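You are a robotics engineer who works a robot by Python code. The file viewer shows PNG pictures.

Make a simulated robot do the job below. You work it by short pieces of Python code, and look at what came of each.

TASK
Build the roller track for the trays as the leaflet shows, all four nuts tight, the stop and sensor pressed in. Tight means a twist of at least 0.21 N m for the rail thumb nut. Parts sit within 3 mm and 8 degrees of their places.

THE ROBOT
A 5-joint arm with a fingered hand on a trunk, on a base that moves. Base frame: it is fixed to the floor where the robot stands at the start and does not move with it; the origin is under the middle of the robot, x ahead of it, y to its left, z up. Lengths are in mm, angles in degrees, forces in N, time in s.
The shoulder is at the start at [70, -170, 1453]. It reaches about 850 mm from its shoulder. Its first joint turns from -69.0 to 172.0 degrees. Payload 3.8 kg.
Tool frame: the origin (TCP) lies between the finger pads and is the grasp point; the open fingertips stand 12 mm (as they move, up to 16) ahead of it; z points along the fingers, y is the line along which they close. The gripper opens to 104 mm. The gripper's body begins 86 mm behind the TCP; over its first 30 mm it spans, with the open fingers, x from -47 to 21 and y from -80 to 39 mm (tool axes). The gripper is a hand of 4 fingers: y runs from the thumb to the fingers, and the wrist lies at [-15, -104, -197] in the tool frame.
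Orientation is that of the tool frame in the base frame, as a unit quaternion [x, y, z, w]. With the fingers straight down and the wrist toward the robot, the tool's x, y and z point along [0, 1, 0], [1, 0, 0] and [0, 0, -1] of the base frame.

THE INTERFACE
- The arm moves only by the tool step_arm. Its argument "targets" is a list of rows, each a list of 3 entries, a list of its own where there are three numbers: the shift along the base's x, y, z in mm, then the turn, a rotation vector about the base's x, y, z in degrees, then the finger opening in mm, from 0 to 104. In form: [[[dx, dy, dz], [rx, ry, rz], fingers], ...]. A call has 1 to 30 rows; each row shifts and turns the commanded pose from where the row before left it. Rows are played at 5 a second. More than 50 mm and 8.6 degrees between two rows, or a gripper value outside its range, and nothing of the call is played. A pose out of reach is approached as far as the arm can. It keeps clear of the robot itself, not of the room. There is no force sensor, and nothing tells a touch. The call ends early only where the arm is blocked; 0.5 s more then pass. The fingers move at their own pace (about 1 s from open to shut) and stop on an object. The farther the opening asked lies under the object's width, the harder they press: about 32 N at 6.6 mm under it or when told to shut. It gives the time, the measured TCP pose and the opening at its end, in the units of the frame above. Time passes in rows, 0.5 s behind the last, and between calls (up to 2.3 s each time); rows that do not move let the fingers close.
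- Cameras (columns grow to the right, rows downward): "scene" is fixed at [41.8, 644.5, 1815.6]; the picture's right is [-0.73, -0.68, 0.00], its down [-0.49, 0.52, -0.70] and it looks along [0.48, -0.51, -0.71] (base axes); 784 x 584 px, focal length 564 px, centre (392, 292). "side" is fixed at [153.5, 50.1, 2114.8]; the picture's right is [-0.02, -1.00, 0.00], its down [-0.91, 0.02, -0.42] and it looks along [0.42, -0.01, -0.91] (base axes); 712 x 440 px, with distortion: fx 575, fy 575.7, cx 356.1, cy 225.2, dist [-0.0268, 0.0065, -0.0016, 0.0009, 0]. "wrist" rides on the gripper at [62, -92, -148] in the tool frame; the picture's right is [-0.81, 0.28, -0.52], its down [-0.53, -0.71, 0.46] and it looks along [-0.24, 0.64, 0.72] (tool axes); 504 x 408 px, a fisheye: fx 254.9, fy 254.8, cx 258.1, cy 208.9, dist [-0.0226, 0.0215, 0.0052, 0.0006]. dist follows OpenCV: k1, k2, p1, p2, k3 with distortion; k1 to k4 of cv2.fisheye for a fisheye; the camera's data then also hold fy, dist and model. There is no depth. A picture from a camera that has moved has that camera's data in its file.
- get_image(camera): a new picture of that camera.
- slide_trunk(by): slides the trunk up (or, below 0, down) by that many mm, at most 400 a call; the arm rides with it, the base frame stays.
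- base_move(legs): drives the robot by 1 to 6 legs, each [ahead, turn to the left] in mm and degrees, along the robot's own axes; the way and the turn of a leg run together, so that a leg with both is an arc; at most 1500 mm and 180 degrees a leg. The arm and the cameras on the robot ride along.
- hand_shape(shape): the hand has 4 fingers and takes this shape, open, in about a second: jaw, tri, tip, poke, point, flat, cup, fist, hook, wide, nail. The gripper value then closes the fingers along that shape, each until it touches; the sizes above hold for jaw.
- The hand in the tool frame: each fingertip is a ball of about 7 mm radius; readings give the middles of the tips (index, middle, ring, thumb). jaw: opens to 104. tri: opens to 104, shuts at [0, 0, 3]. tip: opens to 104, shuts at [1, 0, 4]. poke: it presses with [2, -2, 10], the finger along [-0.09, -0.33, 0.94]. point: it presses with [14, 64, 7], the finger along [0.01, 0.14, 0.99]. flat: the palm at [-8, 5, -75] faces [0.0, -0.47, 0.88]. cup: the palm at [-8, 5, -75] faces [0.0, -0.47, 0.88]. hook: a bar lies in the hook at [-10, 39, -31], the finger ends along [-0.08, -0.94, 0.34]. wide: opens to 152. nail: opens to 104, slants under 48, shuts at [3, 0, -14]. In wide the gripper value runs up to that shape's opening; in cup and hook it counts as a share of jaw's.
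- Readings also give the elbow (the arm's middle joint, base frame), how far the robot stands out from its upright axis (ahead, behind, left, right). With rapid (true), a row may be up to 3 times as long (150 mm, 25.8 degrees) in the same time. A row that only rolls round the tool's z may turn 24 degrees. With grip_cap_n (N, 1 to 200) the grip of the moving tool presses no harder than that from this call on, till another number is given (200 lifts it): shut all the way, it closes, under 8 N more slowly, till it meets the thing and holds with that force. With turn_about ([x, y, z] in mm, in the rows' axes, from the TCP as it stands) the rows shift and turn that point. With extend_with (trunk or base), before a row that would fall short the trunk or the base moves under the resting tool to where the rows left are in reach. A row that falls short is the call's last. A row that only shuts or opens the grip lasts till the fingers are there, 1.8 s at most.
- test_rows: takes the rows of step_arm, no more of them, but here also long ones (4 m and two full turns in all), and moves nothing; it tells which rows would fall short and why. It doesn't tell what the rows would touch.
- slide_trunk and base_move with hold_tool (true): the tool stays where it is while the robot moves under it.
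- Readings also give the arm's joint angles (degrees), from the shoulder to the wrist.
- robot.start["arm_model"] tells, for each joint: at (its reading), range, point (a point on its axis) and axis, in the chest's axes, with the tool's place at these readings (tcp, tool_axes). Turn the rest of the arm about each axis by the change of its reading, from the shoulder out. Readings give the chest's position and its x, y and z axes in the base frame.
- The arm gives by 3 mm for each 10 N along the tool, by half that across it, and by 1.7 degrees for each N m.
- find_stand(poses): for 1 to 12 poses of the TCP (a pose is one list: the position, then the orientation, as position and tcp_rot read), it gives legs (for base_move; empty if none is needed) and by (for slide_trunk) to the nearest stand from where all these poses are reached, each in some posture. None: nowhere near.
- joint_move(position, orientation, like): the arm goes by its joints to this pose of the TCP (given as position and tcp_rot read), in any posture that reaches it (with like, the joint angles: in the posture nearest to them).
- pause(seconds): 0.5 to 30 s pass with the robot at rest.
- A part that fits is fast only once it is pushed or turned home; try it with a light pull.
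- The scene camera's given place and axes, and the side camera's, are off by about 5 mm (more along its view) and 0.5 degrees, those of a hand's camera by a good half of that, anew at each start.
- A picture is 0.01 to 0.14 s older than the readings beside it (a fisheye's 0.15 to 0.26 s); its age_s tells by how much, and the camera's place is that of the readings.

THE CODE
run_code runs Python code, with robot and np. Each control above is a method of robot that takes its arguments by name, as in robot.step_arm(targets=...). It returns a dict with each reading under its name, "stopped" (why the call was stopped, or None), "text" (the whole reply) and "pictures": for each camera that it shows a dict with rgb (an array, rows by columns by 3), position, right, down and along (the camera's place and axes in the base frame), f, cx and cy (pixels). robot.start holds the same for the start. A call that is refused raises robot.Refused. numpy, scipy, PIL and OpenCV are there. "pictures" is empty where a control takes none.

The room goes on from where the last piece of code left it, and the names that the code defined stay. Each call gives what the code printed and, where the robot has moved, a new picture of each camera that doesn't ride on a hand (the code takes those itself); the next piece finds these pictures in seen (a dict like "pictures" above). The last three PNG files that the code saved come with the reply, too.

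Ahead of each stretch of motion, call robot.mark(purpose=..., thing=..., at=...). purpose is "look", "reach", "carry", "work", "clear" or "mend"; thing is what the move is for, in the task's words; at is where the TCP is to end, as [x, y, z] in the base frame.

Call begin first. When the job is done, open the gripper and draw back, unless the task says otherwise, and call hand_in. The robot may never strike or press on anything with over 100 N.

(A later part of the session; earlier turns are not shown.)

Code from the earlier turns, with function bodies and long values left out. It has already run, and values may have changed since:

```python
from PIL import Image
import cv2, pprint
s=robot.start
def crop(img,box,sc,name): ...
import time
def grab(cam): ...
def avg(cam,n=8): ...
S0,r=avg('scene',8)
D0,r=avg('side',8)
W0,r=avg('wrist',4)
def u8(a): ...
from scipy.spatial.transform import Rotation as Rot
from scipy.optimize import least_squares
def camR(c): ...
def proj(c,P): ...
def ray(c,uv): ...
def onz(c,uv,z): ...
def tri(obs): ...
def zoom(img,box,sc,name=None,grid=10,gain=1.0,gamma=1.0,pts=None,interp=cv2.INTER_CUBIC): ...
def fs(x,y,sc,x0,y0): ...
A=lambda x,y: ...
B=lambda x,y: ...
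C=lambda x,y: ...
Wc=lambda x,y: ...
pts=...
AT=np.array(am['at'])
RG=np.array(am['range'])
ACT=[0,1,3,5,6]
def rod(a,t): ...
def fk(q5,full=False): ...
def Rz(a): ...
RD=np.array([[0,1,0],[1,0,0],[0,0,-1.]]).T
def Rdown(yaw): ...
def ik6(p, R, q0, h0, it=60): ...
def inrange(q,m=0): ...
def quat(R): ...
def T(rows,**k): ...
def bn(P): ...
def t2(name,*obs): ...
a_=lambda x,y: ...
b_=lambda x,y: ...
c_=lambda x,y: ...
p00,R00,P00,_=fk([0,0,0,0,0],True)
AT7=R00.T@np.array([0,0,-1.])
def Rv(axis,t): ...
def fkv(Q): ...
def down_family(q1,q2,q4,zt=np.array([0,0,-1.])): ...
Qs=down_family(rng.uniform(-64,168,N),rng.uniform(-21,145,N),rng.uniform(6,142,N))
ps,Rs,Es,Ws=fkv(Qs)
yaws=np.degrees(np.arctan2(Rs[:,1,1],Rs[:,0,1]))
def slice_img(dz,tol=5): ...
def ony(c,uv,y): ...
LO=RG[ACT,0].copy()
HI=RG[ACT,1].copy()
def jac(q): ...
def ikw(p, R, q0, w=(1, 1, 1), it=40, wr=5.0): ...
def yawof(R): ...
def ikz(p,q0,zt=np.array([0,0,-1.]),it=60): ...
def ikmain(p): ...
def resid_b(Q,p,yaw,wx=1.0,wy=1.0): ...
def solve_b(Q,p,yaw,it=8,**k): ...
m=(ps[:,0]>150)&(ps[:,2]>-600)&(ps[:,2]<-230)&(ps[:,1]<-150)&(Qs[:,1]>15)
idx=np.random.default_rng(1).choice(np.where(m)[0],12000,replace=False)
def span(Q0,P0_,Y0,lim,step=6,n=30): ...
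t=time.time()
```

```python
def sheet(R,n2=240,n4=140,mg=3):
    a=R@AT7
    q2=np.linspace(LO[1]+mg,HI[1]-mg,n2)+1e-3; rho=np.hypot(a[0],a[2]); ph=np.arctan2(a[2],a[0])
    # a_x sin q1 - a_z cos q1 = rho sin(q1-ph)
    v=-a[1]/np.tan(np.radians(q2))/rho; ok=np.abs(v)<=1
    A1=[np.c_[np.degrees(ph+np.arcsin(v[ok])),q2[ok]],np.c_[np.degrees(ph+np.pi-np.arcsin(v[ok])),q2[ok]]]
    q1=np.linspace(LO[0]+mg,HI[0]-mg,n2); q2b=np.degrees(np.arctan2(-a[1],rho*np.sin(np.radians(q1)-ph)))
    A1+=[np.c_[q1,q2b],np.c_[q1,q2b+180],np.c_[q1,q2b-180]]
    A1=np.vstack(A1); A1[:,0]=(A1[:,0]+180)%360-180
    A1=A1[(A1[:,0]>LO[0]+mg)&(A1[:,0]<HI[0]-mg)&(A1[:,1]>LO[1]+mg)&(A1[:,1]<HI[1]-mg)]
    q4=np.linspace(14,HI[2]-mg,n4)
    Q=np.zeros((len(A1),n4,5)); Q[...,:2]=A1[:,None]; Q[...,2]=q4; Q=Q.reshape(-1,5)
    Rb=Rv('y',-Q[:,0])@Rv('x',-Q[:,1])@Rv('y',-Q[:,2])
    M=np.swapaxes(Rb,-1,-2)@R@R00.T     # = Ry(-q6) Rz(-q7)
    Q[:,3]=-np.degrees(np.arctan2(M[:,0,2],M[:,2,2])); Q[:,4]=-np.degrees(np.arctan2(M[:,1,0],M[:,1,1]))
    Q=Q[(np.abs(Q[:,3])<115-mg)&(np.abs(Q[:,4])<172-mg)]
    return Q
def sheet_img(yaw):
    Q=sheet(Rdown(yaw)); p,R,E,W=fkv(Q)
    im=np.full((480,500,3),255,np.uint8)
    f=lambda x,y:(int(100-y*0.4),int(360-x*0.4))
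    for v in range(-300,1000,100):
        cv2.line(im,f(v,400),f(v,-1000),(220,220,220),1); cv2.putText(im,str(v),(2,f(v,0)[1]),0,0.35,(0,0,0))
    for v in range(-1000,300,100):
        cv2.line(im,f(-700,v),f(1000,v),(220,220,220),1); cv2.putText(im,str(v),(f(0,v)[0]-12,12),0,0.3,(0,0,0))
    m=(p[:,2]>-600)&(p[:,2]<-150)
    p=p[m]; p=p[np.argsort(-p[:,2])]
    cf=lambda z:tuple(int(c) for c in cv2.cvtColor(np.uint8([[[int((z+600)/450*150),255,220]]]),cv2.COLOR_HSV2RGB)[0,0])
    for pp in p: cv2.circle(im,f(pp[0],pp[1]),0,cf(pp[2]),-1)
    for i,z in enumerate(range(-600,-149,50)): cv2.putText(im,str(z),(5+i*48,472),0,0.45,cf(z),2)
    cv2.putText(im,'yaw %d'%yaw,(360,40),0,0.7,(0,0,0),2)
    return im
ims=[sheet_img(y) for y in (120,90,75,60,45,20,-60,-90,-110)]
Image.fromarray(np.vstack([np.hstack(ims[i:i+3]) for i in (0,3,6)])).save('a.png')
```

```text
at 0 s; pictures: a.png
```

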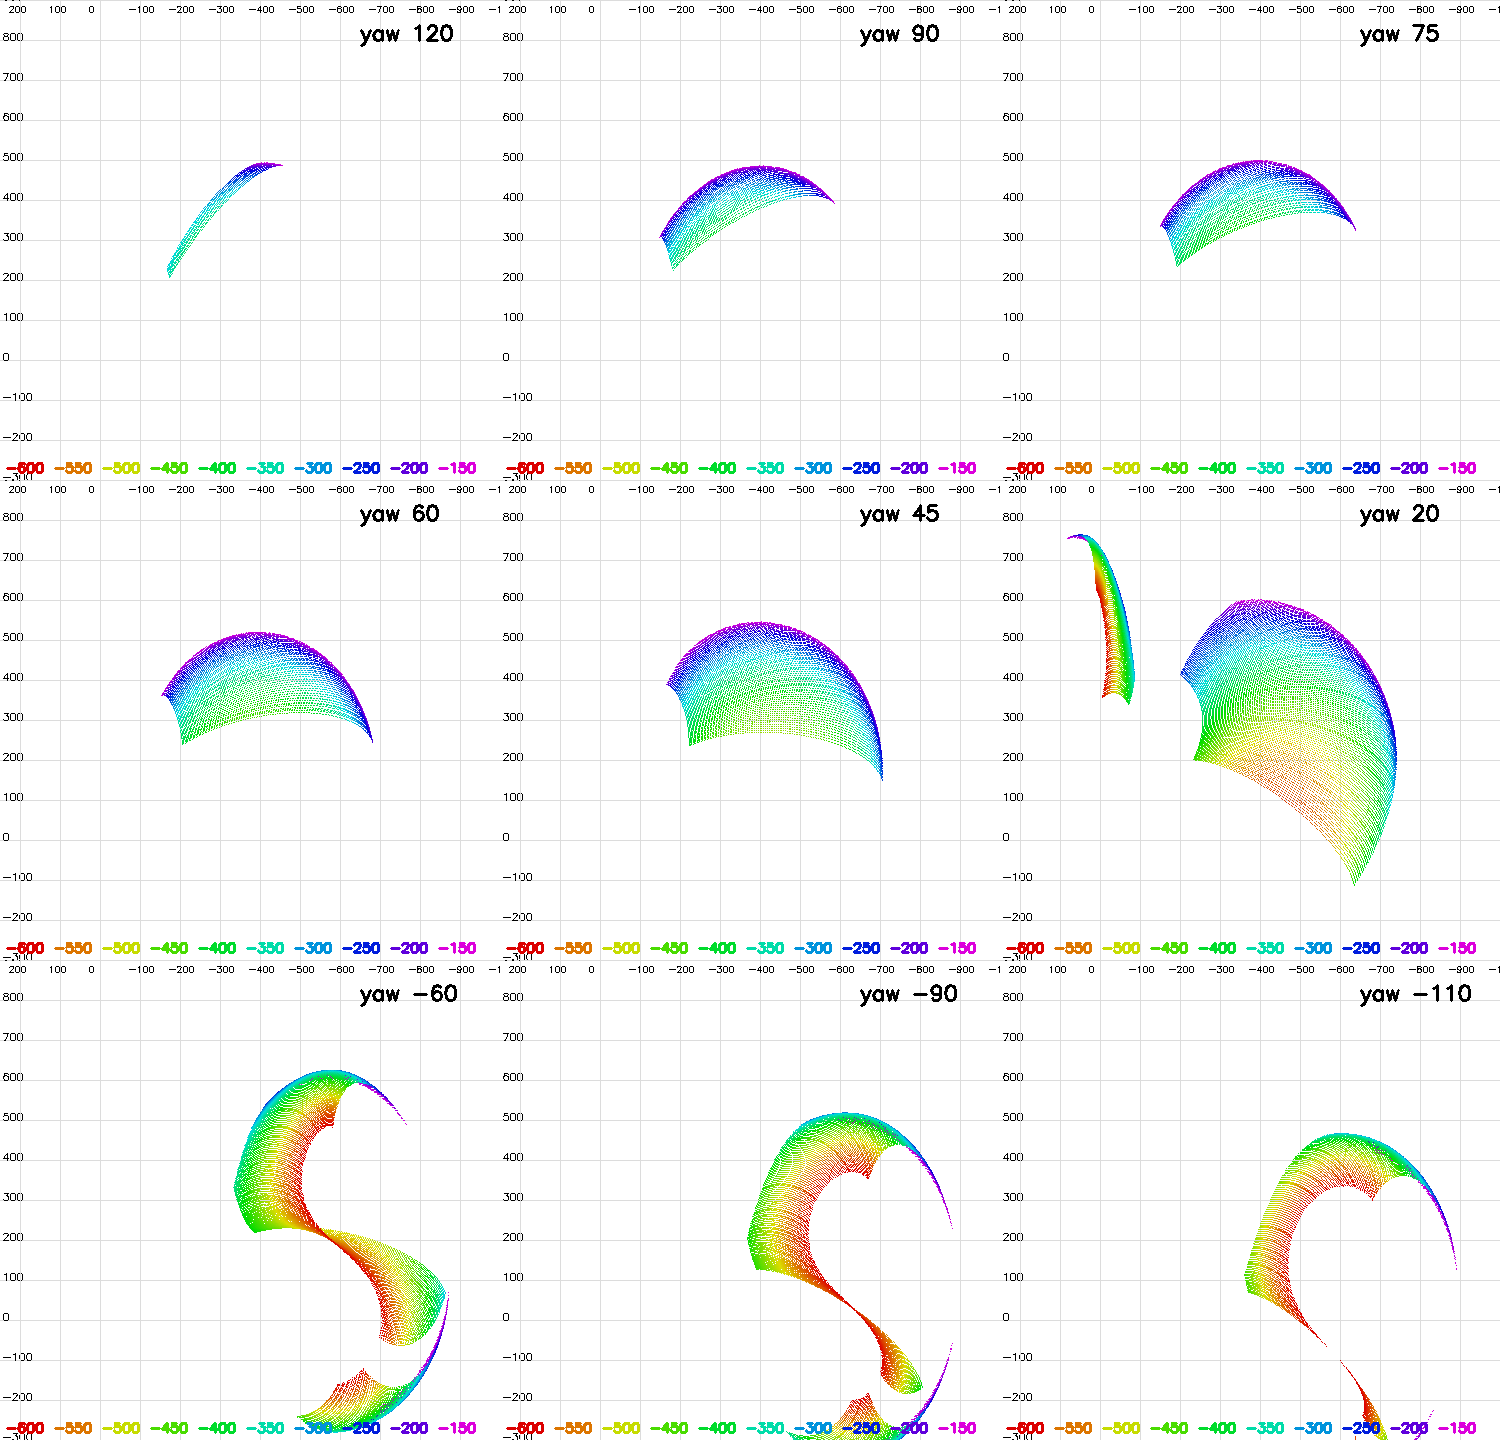

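```python
from scipy import ndimage as ndi
def blob(img,uv,r=3.2,ro=None,chan=None,sign=-1,it=5,thr=0.25):
    g=img.astype(float).mean(2) if chan is None else img.astype(float)@np.array(chan,float)
    uv=np.array(uv,float)
    for _ in range(it):
        x0,y0=int(round(uv[0])),int(round(uv[1])); n=int(r+3)
        xs,ys=np.meshgrid(np.arange(-n,n+.01,.25)+x0,np.arange(-n,n+.01,.25)+y0)
        v=ndi.map_coordinates(g,[ys,xs],order=1); d=np.hypot(xs-uv[0],ys-uv[1])
        bg=np.median(v[(d>r-0.6)&(d<r+0.3)]); w=sign*(v-bg)*(d<r); w=np.clip(w-thr*w.max(),0,None)
        uv=np.array([(w*xs).sum(),(w*ys).sum()])/w.sum()
    return uv
OBS={}   # (view,name)->(uv,sigma)
VIEW={'scene':{k:v for k,v in S0.items() if k!='rgb'},'side':{k:v for k,v in D0.items() if k!='rgb'}}
for k in ['y1L','y1R','y2L','y2R','g1L','g1R','g2F','g2N']:
    OBS['scene',k]=(blob(S0['rgb'],pts[k][0],3.0),0.12); OBS['side',k]=(blob(D0['rgb'],pts[k][1],3.0),0.12)
for k in ['n1','n2','n3','n4']:
    OBS['scene',k]=(blob(S0['rgb'],pts[k][0],2.8),0.25); OBS['side',k]=(blob(D0['rgb'],pts[k][1],2.8),0.25)
for k in ['sp1','sp2','sp3','sp4']:
    OBS['scene',k+'c']=(blob(S0['rgb'],np.array(pts[k][0])+[0,2.5],10,thr=0.5),0.25); OBS['side',k+'c']=(blob(D0['rgb'],np.array(pts[k][1])+[0,2],8,thr=0.5),0.25)
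for k in ['screwL','screwR']:
    OBS['scene',k]=(blob(S0['rgb'],pts[k][0],4,sign=1,thr=0.15),0.25); OBS['side',k]=(blob(D0['rgb'],pts[k][1],4,sign=1,thr=0.15),0.25)
for k in ['trayS1','trayS2']:
    OBS['scene',k]=(blob(S0['rgb'],pts[k][0],3.2),0.3); OBS['side',k]=(blob(D0['rgb'],pts[k][1],3.2),0.3)
OBS['scene','sensor']=(blob(S0['rgb'],pts['sensor'][0],7,chan=[-1,1,0],sign=1,thr=0.4),0.25); OBS['side','sensor']=(blob(D0['rgb'],pts['sensor'][1],6,chan=[-1,1,0],sign=1,thr=0.4),0.25)
for k in sorted({k for _,k in OBS}):
    P,e=tri([(S0,OBS['scene',k][0]),(D0,OBS['side',k][0])]); print(k,OBS['scene',k][0],OBS['side',k][0],P,e)
zoom(D0['rgb'],(190,260,330,370),9,'a.png',gamma=0.8,pts=[v[0] for k,v in OBS.items() if k[0]=='side'])
zoom(D0['rgb'],(425,165,585,320),8,'b.png',gamma=0.8,pts=[v[0] for k,v in OBS.items() if k[0]=='side'])
zoom(S0['rgb'],(400,185,530,310),10,'c.png',gamma=0.8,pts=[v[0] for k,v in OBS.items() if k[0]=='scene'])
```

```text
g1L [233.34 411.23] [193.96 248.76] [665.27 416.85 889.26] [array([1.37, 0.73]), array([-0.54, -1.16])]
g1R [336.73 304.37] [334.3  223.14] [723.97  92.32 892.12] [array([1.32, 0.75]), array([-0.56, -1.34])]
g2F [167.75 417.21] [158.52 218.11] [745.21 509.27 888.96] [array([1.43, 0.73]), array([-0.59, -1.11])]
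g2N [305.67 510.68] [167.93 355.34] [419.72 449.05 886.61] [array([1.06, 0.6 ]), array([-0.3 , -0.91])]
n1 [346.75 472.72] [214.8 354.3] [423.34 351.43 874.55] [array([1.06, 0.6 ]), array([-0.3 , -0.96])]
n2 [347.76 280.38] [366.9  207.03] [770.14  14.49 881.31] [array([1.27, 0.73]), array([-0.56, -1.33])]
n3 [371.97 262.73] [401.07 206.48] [769.31 -67.16 883.75] [array([1.36, 0.77]), array([-0.61, -1.48])]
n4 [420.52 250.41] [451.86 227.22] [ 713.78 -184.4   881.83] [array([1.41, 0.77]), array([-0.63, -1.59])]
screwL [392.53 363.64] [322.57 306.61] [526.91 119.37 876.35] [array([1.46, 0.79]), array([-0.52, -1.46])]
screwR [447.93 294.02] [426.8  285.92] [ 570.67 -116.28  876.92] [array([1.22, 0.64]), array([-0.49, -1.34])]
sensor [317.64 444.68] [209.9  321.72] [486.77 359.98 906.9 ] [array([1.08, 0.6 ]), array([-0.35, -0.97])]
sp1c [283.42 437.76] [207.65 293.34] [564.49 381.47 865.94] [array([1.19, 0.66]), array([-0.42, -1.05])]
sp2c [381.85 288.23] [385.82 235.9 ] [698.55 -28.34 872.22] [array([1.51, 0.83]), array([-0.64, -1.6 ])]
sp3c [346.21 258.27] [389.31 184.75] [834.18 -41.97 874.76] [array([1.48, 0.86]), array([-0.68, -1.59])]
sp4c [373.03 240.84] [427.13 185.18] [ 831.07 -134.49  875.79] [array([1.54, 0.88]), array([-0.72, -1.71])]
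trayS1 [448.51 244.25] [483.98 239.85] [ 683.48 -258.87  873.4 ] [array([1.34, 0.71]), array([-0.6 , -1.54])]
trayS2 [476.29 210.43] [546.55 227.89] [ 706.61 -406.1   886.76] [array([1.65, 0.84]), array([-0.81, -1.97])]
y1L [260.11 419.79] [205.43 268.66] [621.43 389.74 875.14] [array([1.45, 0.79]), array([-0.54, -1.26])]
y1R [358.98 311.82] [345.95 242.16] [680.84  65.58 878.26] [array([1.26, 0.71]), array([-0.52, -1.3 ])]
y2L [220.03 374.09] [214.74 211.82] [765.47 379.98 877.56] [array([1.45, 0.78]), array([-0.61, -1.24])]
y2R [311.44 275.06] [347.32 179.8 ] [846.42  60.92 880.86] [array([1.53, 0.89]), array([-0.7 , -1.57])]
at 0 s; pictures: a.png, b.png, c.png
```

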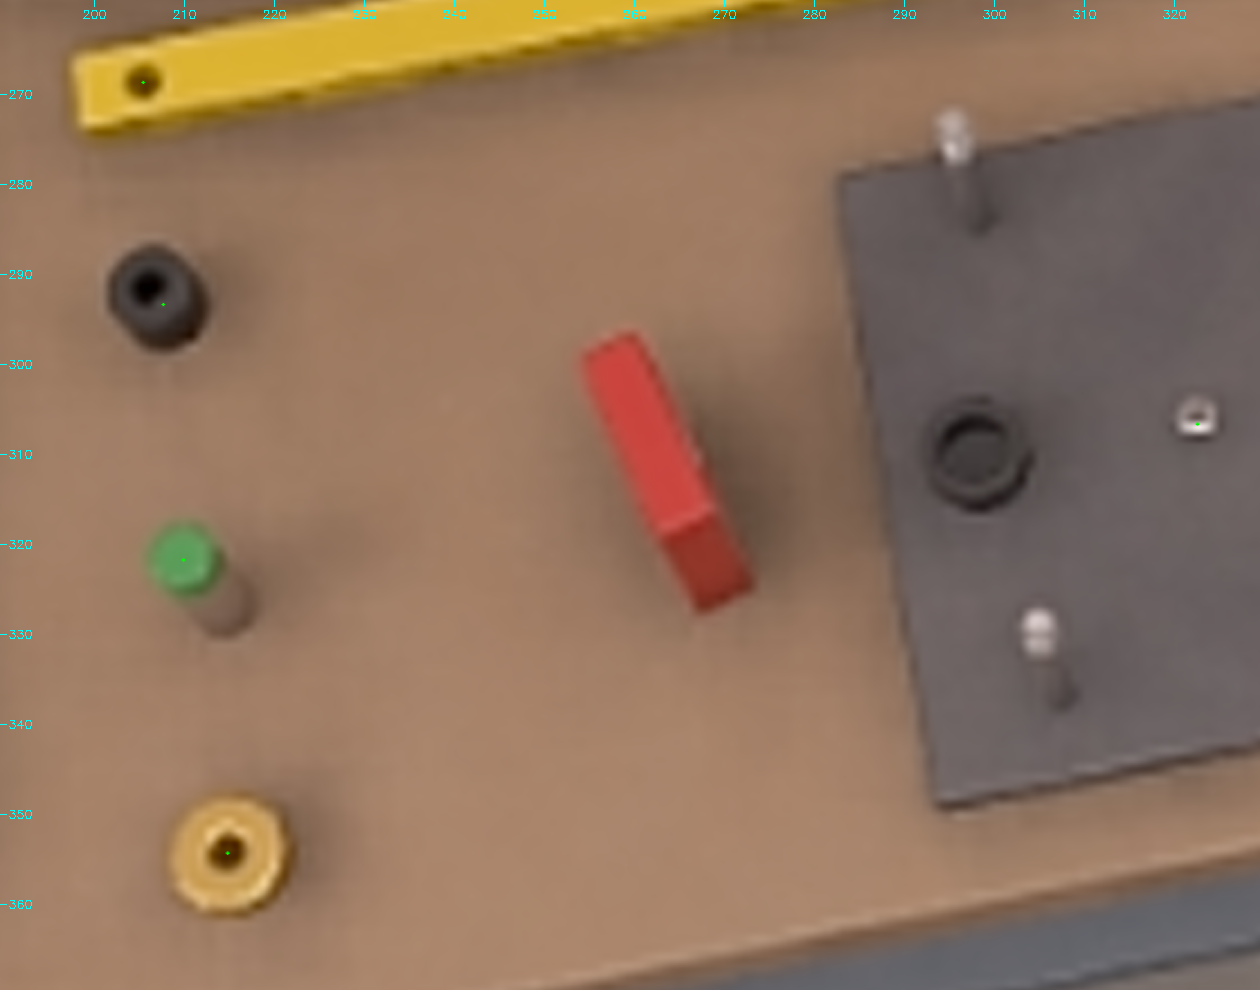

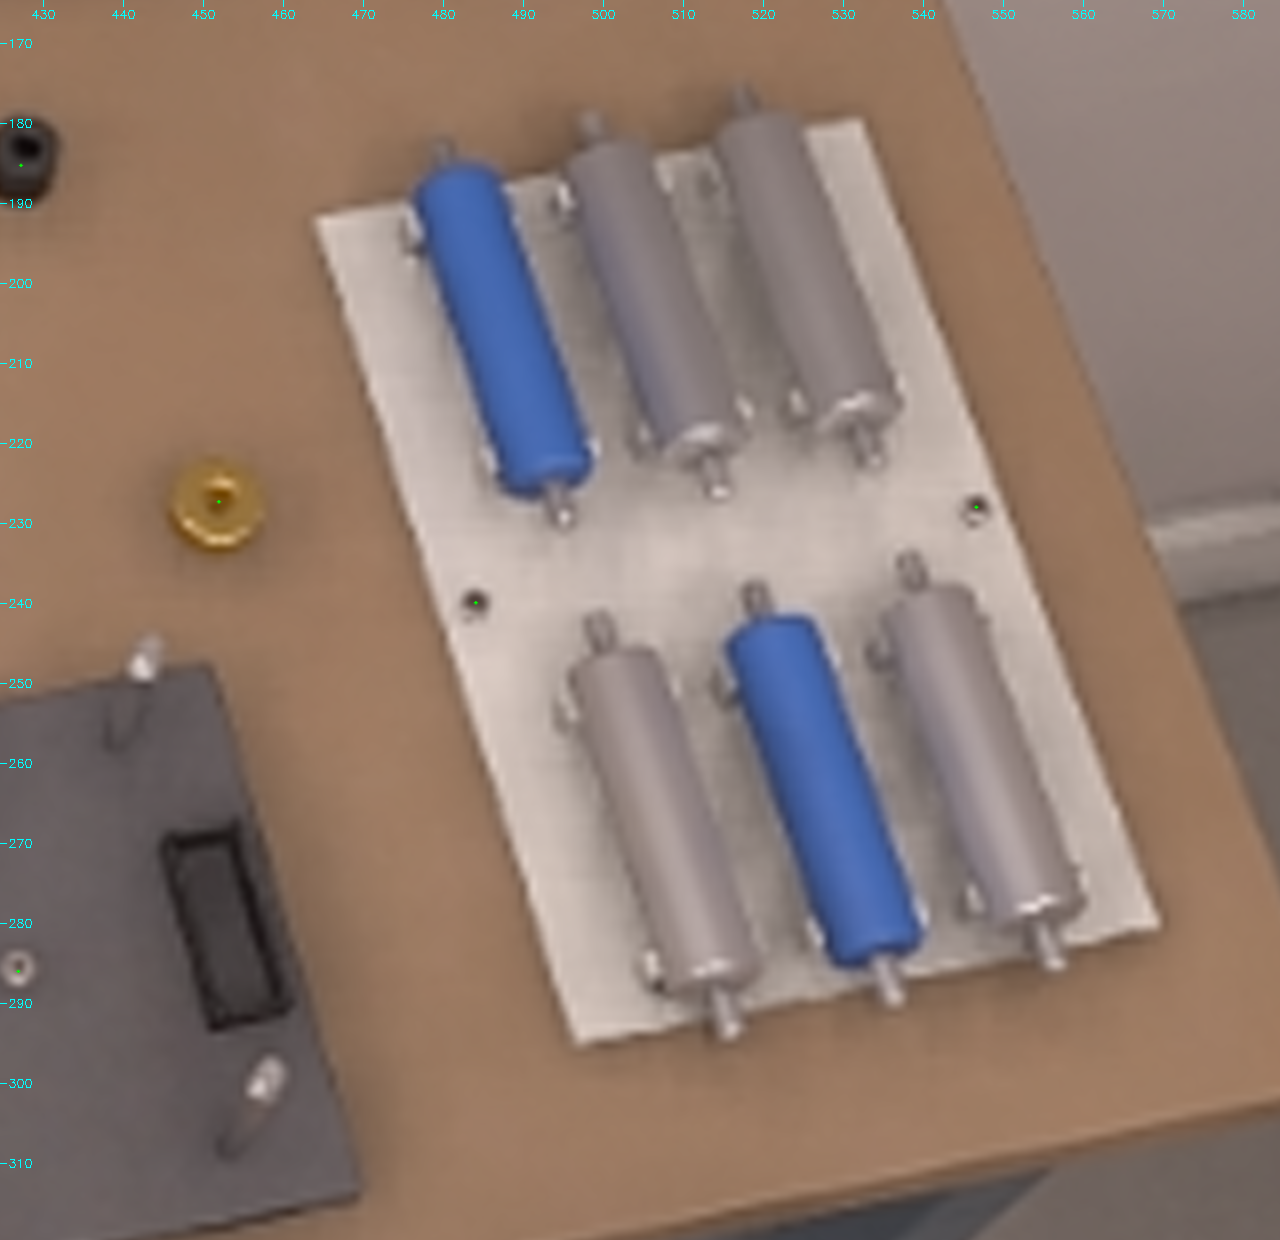

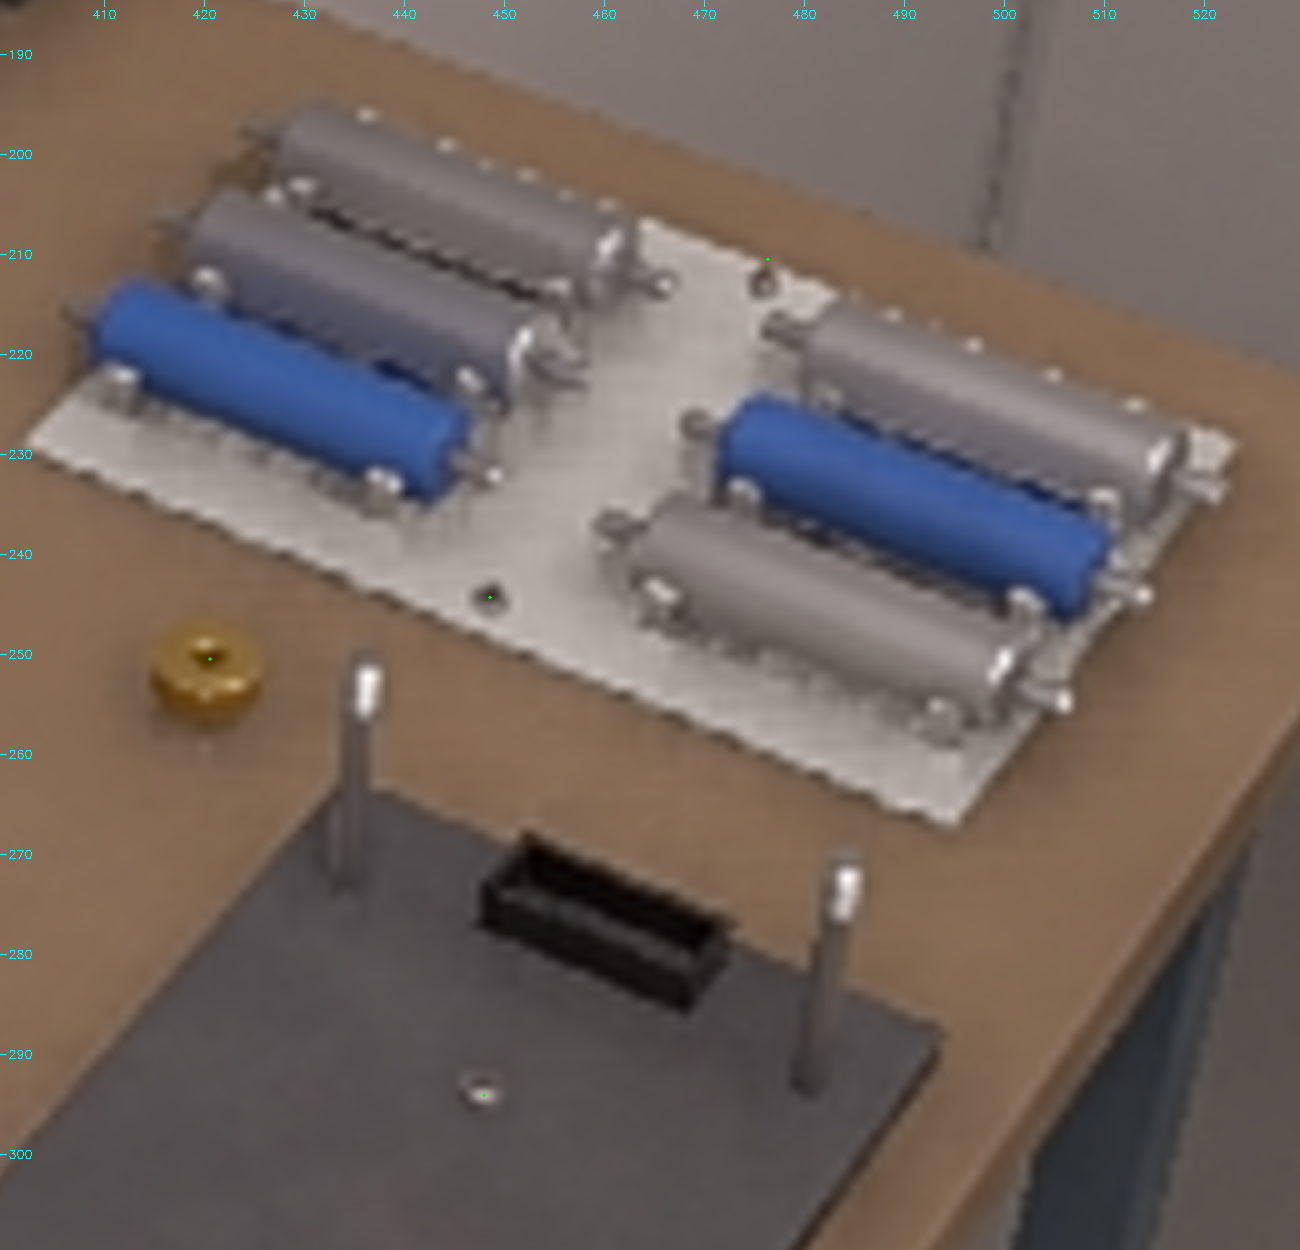

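```python
sa=lambda x,y:fs(x,y,9,190,260); sb=lambda x,y:fs(x,y,8,425,165); sc_=lambda x,y:fs(x,y,10,400,185); sd=lambda x,y:fs(x,y,12,330,330); wa=lambda x,y:fs(x,y,7,130,20)
def ob(v,k,uv,sg=0.4): OBS[v,k]=(np.array(uv,float),sg)
VIEW['w0']={k:v for k,v in W0.items() if k!='rgb'}; IMG={'w0':W0['rgb'],'scene':S0['rgb'],'side':D0['rgb']}
ob('scene','trayS2',sc_(763,281)); ob('scene','screwL',sd(756,402),.3); ob('scene','screwR',sc_(482,1091),.3); ob('side','screwL',sa(1196,416),.3); ob('side','screwR',sb(18,968),.3)
for k in ['sp1c','sp2c','sp3c','sp4c']: OBS.pop(('scene',k)); OBS.pop(('side',k))
for k in ['sp1','sp2','sp3','sp4']:
    ob('scene',k,blob(S0['rgb'],pts[k][0],2.8),.3); ob('side',k,blob(D0['rgb'],pts[k][1],2.8),.3)
ob('side','stopFL',sa(579,353)); ob('side','stopFR',sa(635,330)); ob('side','stopNL',sa(657,536)); ob('side','stopNR',sa(717,508)); ob('side','stopNLb',sa(699,615)); ob('side','stopNRb',sa(756,586))
ob('scene','stopFL',sd(132,715)); ob('scene','stopFR',sd(166,644)); ob('scene','stopNL',sd(430,805)); ob('scene','stopNR',sd(468,726)); ob('scene','stopNLb',sd(440,1055))
ob('side','plFL',sa(838,174)); ob('side','plNL',sa(936,806)); ob('side','plFR',sb(212,663)); ob('side','plNR',sb(360,1192))
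ob('scene','plFL',sd(108,524)); ob('scene','plNL',sd(920,974)); ob('scene','plNR',sc_(943,1026)); ob('w0','plNR',wa(201,626)); ob('w0','plFR',wa(443,329))
ob('side','trFL',sb(314,217)); ob('side','trFR',sb(861,118)); ob('side','trNL',sb(577,1048)); ob('side','trNR',sb(1162,925))
ob('scene','trFL',sc_(24,443)); ob('scene','trNL',sc_(951,826)); ob('scene','trNR',sc_(1240,441)); ob('w0','trFL',wa(747,294)); ob('w0','trNL',wa(524,709)); ob('w0','trFR',wa(1156,538),.6)
ob('w0','trayS1',wa(688,464)); ob('w0','trayS2',wa(1130,716)); ob('w0','screwR',wa(73,319)); ob('w0','n4',wa(541,277)); ob('w0','n3',wa(341,76)); ob('w0','sp2',wa(125,58),.6)
ob('w0','screwL',b_(122,78)); ob('w0','y1R',b_(339,53),.6)
ob('scene','sock',sd(581,586)); ob('side','sock',sa(975,449))
ob('scene','stFL',sd(300,177),.5); ob('side','stFL',sa(953,122),.5); ob('scene','stNL',sd(938,498),.5); ob('side','stNL',sa(1038,622),.5)
ob('scene','stFR',sc_(367,663),.5); ob('side','stFR',sb(150,649),.5); ob('scene','stNR',sc_(848,865),.5); ob('side','stNR',sb(272,1068),.5); ob('w0','stFR',wa(408,82),.6); ob('w0','stNR',wa(199,243),.6)
ZG=[['y1L','y1R','y2L','y2R'],['g1L','g1R','g2F','g2N'],['n1','n2','n3','n4'],['sp1','sp2','sp3','sp4'],['screwL','screwR'],['trayS1','trayS2'],['plFL','plNL','plFR','plNR'],['trFL','trFR','trNL','trNR'],['stopFL','stopFR','stopNL','stopNR'],['stFL','stNL','stFR','stNR']]
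VERT=[('stopNL','stopNLb'),('stopNR','stopNRb')]
EQL=[('y1L','y1R'),('y2L','y2R'),('g1L','g1R'),('g2F','g2N')]
def adj(c,d):
    # d: shift (mm) and turn (deg) in the camera's own axes
    R=camR(c); c2=dict(c); c2['position']=np.array(c['position'])+R.T@d[:3]
    R2=Rot.from_rotvec(np.radians(d[3:6])).as_matrix().T@R
    c2['right'],c2['down'],c2['along']=R2; return c2
CAL={'scene':np.zeros(6),'side':np.zeros(6),'wrist':np.zeros(6)}; VD={}; PTS={}
VSIG=np.array([.5,.5,.5,.1,.1,.1])
def vcam(v,CAL_=None,VD_=None):
    CAL_=CAL_ or CAL; VD_=VD if VD_ is None else VD_
    if v in('scene','side'): return adj(VIEW[v],CAL_[v])
    return adj(adj(VIEW[v],VD_.get(v,np.zeros(6))),CAL_['wrist'])
def ba(show=True,extra=None):
    names=sorted({k for _,k in OBS}); names=[k for k in names if sum(1 for (v,kk) in OBS if kk==k)>=2 or any(k in g for g in ZG+VERT)]
    wv=sorted({v for v,_ in OBS if v not in('scene','side')})
    for k in names:
        if k not in PTS:
            o=[(vcam(v),OBS[v,kk][0]) for (v,kk) in OBS if kk==k]
            PTS[k]=tri(o)[0] if len(o)>1 else onz(o[0][0],o[0][1],880.)
    ix={k:i for i,k in enumerate(names)}
    byv={v:[k for (vv,k) in OBS if vv==v and k in ix] for v in ['scene','side']+wv}
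    arr={v:(np.array([ix[k] for k in ks],int),np.array([OBS[v,k][0] for k in ks]),np.array([OBS[v,k][1] for k in ks])) for v,ks in byv.items() if ks}
    x0=np.r_[CAL['scene'],CAL['side'],CAL['wrist'],np.ravel([VD.get(v,np.zeros(6)) for v in wv]),np.ravel([PTS[k] for k in names])]
    def un(x): return {'scene':x[:6],'side':x[6:12],'wrist':x[12:18]},{v:x[18+6*i:24+6*i] for i,v in enumerate(wv)},x[18+6*len(wv):].reshape(-1,3)
    sf=np.array([3,3,6,.35,.35,.35])
    def f(x):
        Cc,Vv,P=un(x); r=[Cc['scene']/sf,Cc['side']/sf,Cc['wrist']/(sf*.6)]+[Vv[v]/VSIG for v in wv]
        for v,(ii,uv,sg) in arr.items():
            e=((proj(vcam(v,Cc,Vv),P[ii])-uv)/sg[:,None]).ravel(); r.append(e/(1+(e/3)**2)**.25)
        for g in ZG:
            z=P[[ix[k] for k in g if k in ix],2]
            if len(z)>1: r.append((z-z.mean())/0.1)
        for a,b in VERT:
            if a in ix and b in ix: r.append((P[ix[a]]-P[ix[b]])[:2]/0.1)
        L=np.array([np.linalg.norm(P[ix[a]]-P[ix[b]]) for a,b in EQL if a in ix and b in ix]); r.append((L-L.mean())/0.2)
        if extra: r.append(extra(Cc,Vv,{k:P[i] for k,i in ix.items()}))
        return np.concatenate(r)
    o=least_squares(f,x0,method='lm')
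    Cc,Vv,P=un(o.x); CAL.update(Cc); VD.update(Vv); PTS.update({k:P[i] for k,i in ix.items()})
    cov=np.linalg.pinv(o.jac.T@o.jac); sd_=np.sqrt(np.diag(cov))
    if show:
        print('cost',o.cost*2,'n',len(o.fun)-len(x0))
        for i,k in enumerate(['scene','side','wrist']): print(k,CAL[k],'+-',sd_[6*i:6*i+6])
        for v in wv: print(v,VD[v])
        for v,(ii,uv,sg) in arr.items():
            e=proj(vcam(v),P[ii])-uv
            print(v,'rms %.2f'%np.sqrt((e**2).mean()),[(names[i],ee.round(1).tolist()) for i,ee,s_ in zip(ii,e,sg) if np.abs(ee).max()>2.5*s_])
    return sd_[18+6*len(wv):].reshape(-1,3),names
sdp,names=ba()
for k,s_ in zip(names,sdp): print(k,PTS[k],bn(PTS[k]),s_)
print([np.linalg.norm(PTS[a]-PTS[b]) for a,b in EQL])
```

```text
cost 45.849532574151254 n 108
scene [ 0.58 -3.54  1.07 -0.51  0.33 -0.33] +- [2.41 2.2  4.2  0.09 0.12 0.13]
side [-0.9   0.49 -3.42 -0.17  0.05 -0.2 ] +- [2.37 2.35 3.73 0.12 0.12 0.15]
wrist [-1.02  0.35  1.89 -0.25 -0.17 -0.08] +- [1.63 1.69 3.07 0.16 0.15 0.15]
w0 [-0.08  0.03  0.04 -0.06 -0.04 -0.02]
scene rms 0.17 []
side rms 0.12 []
w0 rms 0.27 []
g1L [657.62 416.28 885.54] [721.97 290.73 885.54] [3.22 3.13 3.52]
g1R [718.3   91.09 885.54] [722.94 -40.07 885.54] [3.47 2.43 3.52]
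g2F [736.85 508.77 885.53] [816.58 367.39 885.53] [3.49 3.56 3.52]
g2N [411.65 448.   885.53] [485.76 366.33 885.53] [2.66 2.92 3.52]
n1 [415.14 350.49 874.03] [471.59 269.79 874.03] [2.64 2.63 3.59]
n2 [764.89  12.97 874.04] [ 754.66 -125.32  874.04] [3.75 2.46 3.59]
n3 [765.68 -69.89 874.05] [ 740.49 -206.96  874.05] [3.81 2.41 3.59]
n4 [ 709.29 -187.16  874.04] [ 663.85 -312.13  874.04] [3.7  2.36 3.59]
plFL [587.09 210.06 868.32] [615.36 100.63 868.32] [3.1  2.53 3.49]
plFR [ 660.02 -182.13  868.33] [ 616.3  -298.28  868.33] [3.58 2.32 3.49]
plNL [425.83 180.65 868.32] [451.45 100.81 868.32] [2.69 2.27 3.49]
plNR [ 499.89 -211.43  868.31] [ 453.51 -298.2   868.31] [3.01 2.09 3.49]
screwL [521.27 117.86 872.78] [533.98  21.83 872.78] [2.86 2.26 3.45]
screwR [ 565.3  -118.46  872.76] [ 534.63 -218.56  872.76] [3.1  2.13 3.45]
sensor [479.1  359.11 904.89] [536.05 266.72 904.89] [2.76 2.71 3.58]
sock [510.5  171.83 884.46] [533.13  76.86 884.46] [2.93 2.37 3.97]
sp1 [556.   380.72 878.26] [615.6  274.1  878.26] [2.98 2.9  3.61]
sp2 [692.57 -30.1  878.26] [ 675.75 -154.63  878.26] [3.51 2.33 3.61]
sp3 [829.21 -44.35 878.26] [ 807.58 -193.31  878.26] [4.06 2.56 3.61]
sp4 [ 826.83 -137.63  878.26] [ 788.4  -284.63  878.26] [4.13 2.56 3.61]
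stFL [573.49 173.61 942.44] [595.4   67.23 942.44] [3.01 2.44 3.22]
stFR [ 633.78 -151.25  942.45] [ 596.06 -263.18  942.45] [3.37 2.25 3.22]
stNL [452.12 150.27 942.45] [471.82  66.18 942.45] [2.69 2.25 3.22]
stNR [ 512.69 -174.33  942.45] [ 472.8  -264.01  942.45] [2.98 2.09 3.22]
stopFL [520.88 261.79 932.23] [559.58 163.46 932.23] [2.83 2.52 3.37]
stopFR [526.59 248.87 932.23] [562.86 149.72 932.23] [2.85 2.5  3.37]
stopNL [475.74 241.31 932.23] [511.49 151.47 932.23] [2.72 2.4  3.37]
stopNLb [475.74 241.31 859.71] [511.49 151.47 859.71] [2.72 2.41 3.84]
stopNR [481.95 227.11 932.23] [515.03 136.38 932.23] [2.74 2.39 3.37]
stopNRb [481.95 227.11 863.42] [515.03 136.38 863.42] [2.74 2.39 5.1 ]
trFL [ 810.23 -227.97  861.56] [ 755.77 -370.48  861.56] [4.27 2.59 3.68]
trFR [ 842.57 -401.53  861.55] [ 756.24 -547.03  861.55] [4.67 3.03 3.68]
trNL [ 543.45 -278.14  861.55] [ 484.31 -371.67  861.55] [3.3  2.24 3.67]
trNR [ 576.62 -451.78  861.55] [ 485.59 -548.45  861.55] [3.68 2.84 3.68]
trayS1 [ 679.51 -262.76  864.08] [ 620.92 -381.11  864.08] [3.77 2.41 3.7 ]
trayS2 [ 708.39 -416.53  864.08] [ 621.57 -537.57  864.08] [4.08 2.81 3.7 ]
y1L [613.61 389.14 872.09] [673.78 271.98 872.09] [3.09 2.98 3.57]
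y1R [674.98  64.12 872.08] [675.46 -58.78 872.08] [3.34 2.32 3.57]
y2L [758.42 379.53 872.1 ] [814.48 236.39 872.1 ] [3.57 3.18 3.57]
y2R [841.91  59.45 872.1 ] [838.81 -93.51 872.1 ] [3.97 2.6  3.57]
[np.float64(330.7597459913313), np.float64(330.79216056882814), np.float64(330.8003073330676), np.float64(330.8229898158096)]
at 0 s; pictures: none, as the robot has not moved
```

```python
from scipy.spatial import cKDTree
TH=10.55
def bw(P): return Rz(TH)@np.array(P,float)
SHT={}
def sht(psi):
    k=int(round(psi)); k=(k+180)%360-180
    if k not in SHT:
        Q=sheet(Rdown(k+0.013),n2=160,n4=70,mg=4); p,R,E,W=fkv(Q)
        m=(p[:,2]>-600)&(p[:,2]<-200)&(E[:,2]>p[:,2]+130)
        SHT[k]=(Q[m],p[m],cKDTree(p[m][:,:2]) if m.sum() else None)
    return SHT[k]
def rob(P,st):
    return Rz(-st[2])@(np.array(P,float)-[st[0],st[1],0])
def options(P,yaw,c,hs=range(-60,121,5),tol=5):
    out=[]
    for h in hs:
        Q,p,tr=sht(yaw-h)
        if tr is None: continue
        pr=rob(P,(c[0],c[1],h)); d,i=tr.query(pr[:2])
        if d<tol: out.append((h,round(P[2]-p[i,2]),Q[i]))
    return out
def rngs(o):
    if not o: return '-'
    s_=[];a=o[0];b=o[0]
    for x in o[1:]+[None]:
        if x is None or x[0]-b[0]>5: s_.append('%d..%d(H%d..%d)'%(a[0],b[0],a[1],b[1])); a=x
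        b=x
    return ' '.join(s_)
TASK={'stopPick':((537,150,918),(104.8,-75.2,14.8)),'stopPut':((535,-280,926),(90,-90,0)),
'g1':((722,125,876),(0,)),'g2':((651,367,876),(90,-90)),'railF':((596,-98,902),(0,)),'railN':((472,-98,902),(0,)),'y1':((675,106,870),(0,)),'y2':((827,71,870),(4,)),
'r1':((534,14,905),(90,-90)),'r6':((534,-211,905),(90,-90)),'tN1':((550,-412,875),(90,-90)),'tN3':((550,-506,875),(90,-90)),'tF1':((692,-412,875),(90,-90)),'tF3':((692,-506,875),(90,-90))}
for c in [(108,-20),(150,-80),(200,-100),(150,-200)]:
    print('centre',c)
    for k,(P,ys) in TASK.items(): print('  ',k,' | '.join('%g: %s'%(y,rngs(options(P,y,c))) for y in ys))
```

```text
centre (108, -20)
   stopPick 104.8: 50..85(H1189..1453) 95..95(H1503..1503) | -75.2: - | 14.8: 70..85(H1324..1371)
   stopPut 90: 0..15(H1140..1336) 85..85(H1498..1498) | -90: 30..30(H1491..1491) | 0: 0..25(H1250..1449)
   g1 0: 55..70(H1348..1475)
   g2 90: 70..120(H1124..1459) | -90: 85..85(H1339..1339)
   railF 0: 25..45(H1355..1386)
   railN 0: -
   y1 0: 55..80(H1316..1468)
   y2 4: 40..45(H1357..1434)
   r1 90: 30..80(H1130..1504) | -90: -
   r6 90: 5..20(H1117..1318) | -90: 40..40(H1501..1501)
   tN1 90: 0..5(H1160..1216) | -90: 10..20(H1347..1473)
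   tN3 90: 0..0(H1127..1127) | -90: 0..10(H1291..1451)
   tF1 90: 20..30(H1103..1186) | -90: 20..25(H1359..1441)
   tF3 90: - | -90: 15..25(H1338..1440)
centre (150, -80)
   stopPick 104.8: 55..100(H1124..1503) | -75.2: - | 14.8: 85..105(H1327..1404)
   stopPut 90: 5..15(H1241..1331) | -90: 40..40(H1505..1505) | 0: -20..-20(H1390..1390) 20..20(H1445..1445)
   g1 0: 65..80(H1338..1469)
   g2 90: 75..120(H1124..1446) | -90: 90..90(H1315..1315)
   railF 0: 45..55(H1309..1319)
   railN 0: -
   y1 0: 65..85(H1306..1449)
   y2 4: 50..60(H1348..1461)
   r1 90: 50..80(H1269..1473) | -90: -
   r6 90: 10..25(H1175..1327) | -90: -
   tN1 90: -5..5(H1143..1261) | -90: 15..25(H1352..1469)
   tN3 90: -10..0(H1082..1224) | -90: 5..15(H1353..1474)
   tF1 90: 10..25(H1100..1253) | -90: 20..25(H1342..1423)
   tF3 90: 15..20(H1128..1167) | -90: 15..20(H1368..1442)
centre (200, -100)
   stopPick 104.8: 65..100(H1208..1484) | -75.2: - | 14.8: 100..110(H1348..1382)
   stopPut 90: 0..10(H1177..1312) | -90: 45..45(H1490..1490) | 0: -20..-20(H1382..1382) 10..15(H1445..1365)
   g1 0: 70..85(H1311..1445)
   g2 90: 75..120(H1098..1447) | -90: 90..90(H1331..1331)
   railF 0: -
   railN 0: -
   y1 0: 70..100(H1272..1465)
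   y2 4: 55..65(H1339..1439)
   r1 90: 65..85(H1330..1490) | -90: -
   r6 90: 10..20(H1189..1287) | -90: 55..55(H1490..1490)
   tN1 90: -10..0(H1118..1264) 85..85(H1436..1436) | -90: 20..25(H1384..1433)
   tN3 90: -15..-5(H1090..1241) | -90: 5..15(H1360..1461)
   tF1 90: 5..10(H1122..1191) 20..20(H1273..1273) | -90: 20..25(H1351..1430)
   tF3 90: 5..10(H1138..1193) | -90: 10..20(H1310..1464)
centre (150, -200)
   stopPick 104.8: 70..110(H1167..1496) | -75.2: - | 14.8: 90..115(H1326..1517)
   stopPut 90: 15..30(H1167..1337) | -90: - | 0: -
   g1 0: 75..85(H1308..1444)
   g2 90: 85..120(H1089..1335) | -90: -
   railF 0: 65..85(H1313..1384)
   railN 0: -
   y1 0: 75..90(H1277..1453)
   y2 4: 60..75(H1257..1462)
   r1 90: 55..90(H1153..1461) | -90: -
   r6 90: 25..45(H1167..1343) | -90: -
   tN1 90: 5..15(H1178..1281) | -90: 35..35(H1422..1422)
   tN3 90: -5..5(H1107..1254) 85..85(H1417..1417) | -90: 20..25(H1374..1438)
   tF1 90: 15..35(H1119..1309) 75..85(H1405..1398) | -90: 35..35(H1431..1431)
   tF3 90: 10..25(H1090..1254) 75..75(H1325..1325) | -90: 25..30(H1396..1473)
at 0 s; pictures: none, as the robot has not moved
```

```python
ST={}; LOG=[]
def upd(r,tag=''):
    for k in ['position','tcp_rot','grip_width','fingertips','joint angles','chest position','chest axes','robot x, y, heading','clock','shape','elbow','stands out']:
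        if k in r: ST[k]=r[k]
    M=np.array(ST['chest axes'],float).T; U,_,Vt=np.linalg.svd(M); ST['Rc']=U@Vt; ST['pc']=np.array(ST['chest position'],float)
    ST['q']=np.array(ST['joint angles'])[ACT]; ST['p']=np.array(ST['position'],float); ST['R']=Rot.from_quat(ST['tcp_rot']).as_matrix()
    LOG.append((tag,dict(ST),CMD['q'].copy()))
    return r
CMD={'q':AT[ACT].copy(),'g':104.0}
CMD['p'],CMD['R']=fk(CMD['q'])
upd(s,'start')
def w2c(P): return ST['Rc'].T@(np.array(P,float)-ST['pc'])
def c2w(p): return ST['Rc']@np.array(p,float)+ST['pc']
def head(): return np.degrees(np.arctan2(ST['Rc'][1,0],ST['Rc'][0,0]))
def stand(): b=bn(ST['pc']); return np.array([b[0],b[1],head()-TH,b[2]])
def rotdeg(Ra,Rb): return np.degrees(Rot.from_matrix(Ra@Rb.T).as_rotvec())
def report(r=None):
    pw=c2w(CMD['p']); Rw=ST['Rc']@CMD['R']
    if r is not None and r.get('stopped'): print('STOPPED:',r['stopped'])
    print('t',ST['clock'],'stand',stand(),'tcp(b)',bn(ST['p']),'yaw(b) %.1f'%(yawof(ST['R'])-TH),'grip',ST['grip_width'],'| read-cmd',bn(ST['p']-pw),ST['R'].T@rotdeg(ST['R'],Rw),'dq',ST['q']-CMD['q'])
def resample(Qd,G,vmax=36,wmax=7.0,jmax=11,ease=True,nmin=1):
    Qd=np.array(Qd,float); p,R,_,_=fkv(Qd)
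    dp=np.linalg.norm(np.diff(p,axis=0),axis=1); dr=np.degrees(Rot.from_matrix(R[1:]@np.swapaxes(R[:-1],1,2)).magnitude()); dj=np.abs(np.diff(Qd,axis=0)).max(1)
    c=np.r_[0,np.cumsum(np.maximum(np.maximum(dp/vmax,dr/wmax),dj/jmax)+1e-9)]
    L=c[-1]
    n=max(nmin,int(np.ceil(L+(1.2 if ease and L>1.5 else 0))))
    w=np.ones(n)
    if ease and n>=4: w[0]=0.5; w[-1]=0.35; w[-2]=0.8
    while L/w.sum()>1.1: w=np.r_[w[:1],1,w[1:]]
    t=np.cumsum(w)/w.sum()*L
    Q=np.stack([np.interp(t,c,Qd[:,i]) for i in range(5)],1)
    return Q,np.interp(t,c,G) if G is not None else None
def mkrows(Q,G):
    rows=[]; p0,R0_=CMD['p'],CMD['R']
    for q,g in zip(Q,G):
        p,R=fk(q); rows.append([(ST['Rc']@(p-p0)).round(3).tolist(),(ST['Rc']@rotdeg(R,R0_)).round(4).tolist(),float(round(g,2))]); p0,R0_=p,R
    return rows
def play(Q,G=None,test=True,tag='',**k):
    Q=np.atleast_2d(Q)
    if G is None: G=CMD['g']
    G=np.broadcast_to(np.array(G,float),(len(Q),))
    for i in range(0,len(Q),30):
        rows=mkrows(Q[i:i+30],G[i:i+30])
        if test:
            tx=robot.test_rows(targets=rows)['text']
            if not tx.startswith('every row'): print('TEST:',tx[:400]); raise RuntimeError('short')
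        r=robot.step_arm(targets=rows,**k)
        CMD['q']=Q[i:i+30][-1].copy(); CMD['p'],CMD['R']=fk(CMD['q']); CMD['g']=float(G[i:i+30][-1])
        upd(r,tag); report(r)
        if r.get('stopped'): print(r['text']); raise RuntimeError('stopped')
    return r
def jline(qa,qb,n=40): return np.linspace(qa,qb,n)
def cline(q0,pts_c,step=4.0,rad=0,zt=np.array([0,0,-1.])):
    # fingers down, yaw free, through points (chest frame), corners rounded
    P=[fk(q0)[0]]+[np.array(p,float) for p in pts_c]
    D=[P[0]]
    for i in range(1,len(P)):
        a=D[-1]; b=P[i]
        if i<len(P)-1 and rad>0:
            u=(b-P[i-1]); v=(P[i+1]-b); ra=min(rad,np.linalg.norm(u)*(0.5 if i>1 else 0.7)); rb=min(rad,np.linalg.norm(v)*(0.5 if i<len(P)-2 else 0.7))
            b0=b-u/np.linalg.norm(u)*ra; b1=b+v/np.linalg.norm(v)*rb
            n=max(1,int(np.linalg.norm(b0-a)/step)); D+=list(np.linspace(a,b0,n+1)[1:])
            for t in np.linspace(0,1,max(3,int((ra+rb)/step)))[1:]: D.append((1-t)**2*b0+2*t*(1-t)*b+t*t*b1)
        else:
            n=max(1,int(np.ceil(np.linalg.norm(b-a)/step))); D+=list(np.linspace(a,b,n+1)[1:])
    z0=fk(q0)[1][:,2]
    Q=[np.array(q0,float)]; q=Q[0]
    for i,p in enumerate(D[1:]):
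        t=min(1,(i+1)/max(1,0.6*(len(D)-1))); z=z0*(1-t)+zt*t; z/=np.linalg.norm(z)
        q,ok=ikz(p,q,z)
        if not ok or not inrange(q,0.5): raise RuntimeError('ik fail at %s q %s'%(p,q))
        Q.append(q)
    return np.array(Q)
# choose first stand
for c,h in [((96,27),42),((96,27),45),((90,30),45),((80,27),42)]:
    st=(c[0],c[1],h); print(st)
    for nm,P in [('sensor',(536,267,895)),('sock',(533,77,905))]:
        pr=rob(P,st)-[0,0,1360]; q,ok=ikmain(pr); print('  ',nm,pr,q,ok,yawof(fk(q)[1])+h)
    print('   stop',options((537,150,918),104.8,c,hs=[h-3,h,h+3]))
    print('   put',options((535,-280,926),90,c,hs=range(-5,20,3)))
```

```text
(96, 27, 42)
   sensor [ 487.58 -116.06 -465.  ] [  1.66  -5.24 108.42 -73.42  -8.71] True 49.127847153614006
   sock [ 358.21 -255.25 -455.  ] [-21.84  20.86 129.39 -73.99  33.33] True 22.35523011078516
   stop [(42, 1135, array([-30.45, 135.74, 127.22,  12.99,  90.56])), (45, 1201, array([-40.49, 128.34, 125.39,   6.26,  82.47]))]
   put [(-2, 1127, array([-38.03, 136.89,  98.  ,  53.62,  63.49])), (1, 1199, array([-46.95, 131.79,  96.17,  47.62,  57.77])), (4, 1253, array([-53.  , 126.7 ,  96.17,  42.3 ,  53.33])), (7, 1281, array([-56.31, 122.62,  94.35,  40.82,  50.95])), (10, 1306, array([-59.13, 118.4 ,  92.52,  39.83,  48.61])), (13, 1325, array([-61.17, 114.47,  90.7 ,  39.41,  46.85]))]
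(96, 27, 45)
   sensor [ 480.83 -141.42 -465.  ] [  0.27  -1.81 110.21 -73.52  -2.99] True 47.40049594802424
   sock [ 344.36 -273.65 -455.  ] [-24.92  25.61 130.3  -73.3   40.68] True 21.95000036953849
   stop [(42, 1135, array([-30.45, 135.74, 127.22,  12.99,  90.56])), (45, 1201, array([-40.49, 128.34, 125.39,   6.26,  82.47])), (48, 1239, array([-45.73, 122.62, 125.39,   1.43,  77.74]))]
   put [(-2, 1127, array([-38.03, 136.89,  98.  ,  53.62,  63.49])), (1, 1199, array([-46.95, 131.79,  96.17,  47.62,  57.77])), (4, 1253, array([-53.  , 126.7 ,  96.17,  42.3 ,  53.33])), (7, 1281, array([-56.31, 122.62,  94.35,  40.82,  50.95])), (10, 1306, array([-59.13, 118.4 ,  92.52,  39.83,  48.61])), (13, 1325, array([-61.17, 114.47,  90.7 ,  39.41,  46.85]))]
(90, 30, 45)
   sensor [ 482.95 -147.79 -465.  ] [  0.56  -0.91 109.9  -73.48  -1.5 ] True 46.20701986834058
   sock [ 346.48 -280.01 -455.  ] [-24.52  26.58 129.76 -73.73  42.59] True 20.44158824470677
   stop [(42, 1143, array([-31.94, 134.85, 125.39,  13.76,  89.19])), (45, 1206, array([-41.19, 127.72, 125.39,   5.83,  81.64])), (48, 1246, array([-46.62, 121.6 , 123.57,   2.78,  76.47]))]
   put [(1, 1193, array([-46.23, 132.19,  96.17,  48.11,  58.44])), (4, 1241, array([-51.96, 127.43,  94.35,  44.75,  54.43])), (7, 1278, array([-56.26, 122.66,  92.52,  42.67,  51.  ])), (10, 1302, array([-58.98, 118.55,  90.7 ,  41.73,  48.82])), (13, 1322, array([-61.17, 114.47,  88.87,  41.24,  46.85]))]
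(80, 27, 42)
   sensor [ 499.47 -126.77 -465.  ] [  3.48  -3.66 106.42 -73.07  -6.06] True 47.06808413230182
   sock [ 370.1  -265.96 -455.  ] [-19.54  21.89 127.47 -75.09  35.74] True 19.764636783695703
   stop [(42, 1130, array([-30.45, 135.74, 123.57,  16.64,  90.56])), (45, 1197, array([-40.04, 128.74, 123.57,   8.37,  83.  ]))]
   put [(1, 1165, array([-43.36, 133.64,  94.35,  51.89,  60.99])), (4, 1224, array([-50.  , 128.74,  94.35,  45.96,  56.46])), (7, 1266, array([-54.83, 123.84,  92.52,  43.45,  52.68])), (10, 1291, array([-57.7 , 119.76,  90.7 ,  42.35,  50.46])), (13, 1314, array([-60.22, 115.49,  88.87,  41.64,  48.19]))]
at 0 s; pictures: none, as the robot has not moved
```

```python
robot.mark(purpose='reach',thing='stop',at=bw((537,150,918)).round().tolist())
r=robot.base_move(legs=[[105.7,62.5]]); upd(r,'arc'); print(r['text']); report(r)
r=robot.hand_shape(shape='tri'); upd(r,'tri'); print(r['text']); report(r)
NV=[0]
def wview(n=3,name=None):
    NV[0]+=1; v=name or 'w%d'%NV[0]
    W,_=avg('wrist',n); IMG[v]=W['rgb']; VIEW[v]={k:x for k,x in W.items() if k!='rgb'}; VIEW[v]['ST']=dict(ST); VIEW[v]['CMD']=dict(CMD)
    return v
def fview(n=2):
    out=[]
    for c in('scene','side'):
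        W,_=avg(c,n); IMG[c+'_now']=W['rgb']; IMG['%s_%d'%(c,NV[0])]=W['rgb']
def known(c): return proj(c,np.array(list(PTS.values())))
v=wview(); zoom(IMG[v],(0,0,504,408),3,'a.png',grid=20,gamma=0.8,pts=known(vcam(v)))
```

```text
clock: 3.5
position: [575.0, 143.5, 981.0]
tcp_rot: [0.235, 0.972, -0.001, 0.0]
grip_width: 103.8
shape: jaw
fingertips: [[6.3, 57.6, 2.9], [-11.2, 59.5, 4.3], [-27.7, 58.9, 0.5], [-0.1, -58.9, 1.6]]
joint angles: [-53.1, 76.0, 0.0, 115.1, 0.0, -25.1, 76.0]
elbow: [541.6, -158.3, 1377.1]
trunk travel left (down, up): [-905.0, 35.0]
robot x, y, heading: [85.2, 54.2, 63.0]
stands out: [383.0, 272.0, 309.0, 571.0]
chest position: [84.9, 51.7, 1453.3]
chest axes: [[0.4577, 0.8891, -0.0003], [-0.8891, 0.4577, 0.0003], [0.0004, 0.0001, 1.0]]
t 3.5 stand [  92.93   35.28   52.21 1453.3 ] tcp(b) [591.55  35.8  981.  ] yaw(b) 52.3 grip 103.8 | read-cmd [ 0.7  -0.7  -0.09] [ 0.09 -0.03 -0.06] dq [-0.09  0.14 -0.02  0.03  0.14]
clock: 4.4
position: [574.9, 143.1, 981.1]
tcp_rot: [0.236, 0.972, 0.0, 0.0]
grip_width: 102.0
shape: tri
fingertips: [[8.8, 57.7, 3.0], [-9.1, 58.9, 3.6], [-24.9, -7.2, -51.5], [-0.1, -60.0, 2.1]]
joint angles: [-53.1, 76.0, 0.0, 115.1, 0.0, -25.2, 76.0]
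elbow: [541.6, -158.3, 1377.1]
trunk travel left (down, up): [-905.0, 35.0]
robot x, y, heading: [85.2, 54.2, 62.9]
stands out: [382.0, 272.0, 309.0, 571.0]
chest position: [84.7, 51.3, 1453.3]
chest axes: [[0.4579, 0.889, 0.0001], [-0.889, 0.4579, 0.0003], [0.0002, -0.0002, 1.0]]
t 4.4 stand [  92.66   34.92   52.2  1453.3 ] tcp(b) [591.38  35.42 981.1 ] yaw(b) 52.2 grip 102.0 | read-cmd [ 0.68 -0.74 -0.12] [-0.    0.    0.04] dq [-0.09  0.14 -0.02 -0.07  0.14]
at 4 s; pictures: scene, side, a.png
```

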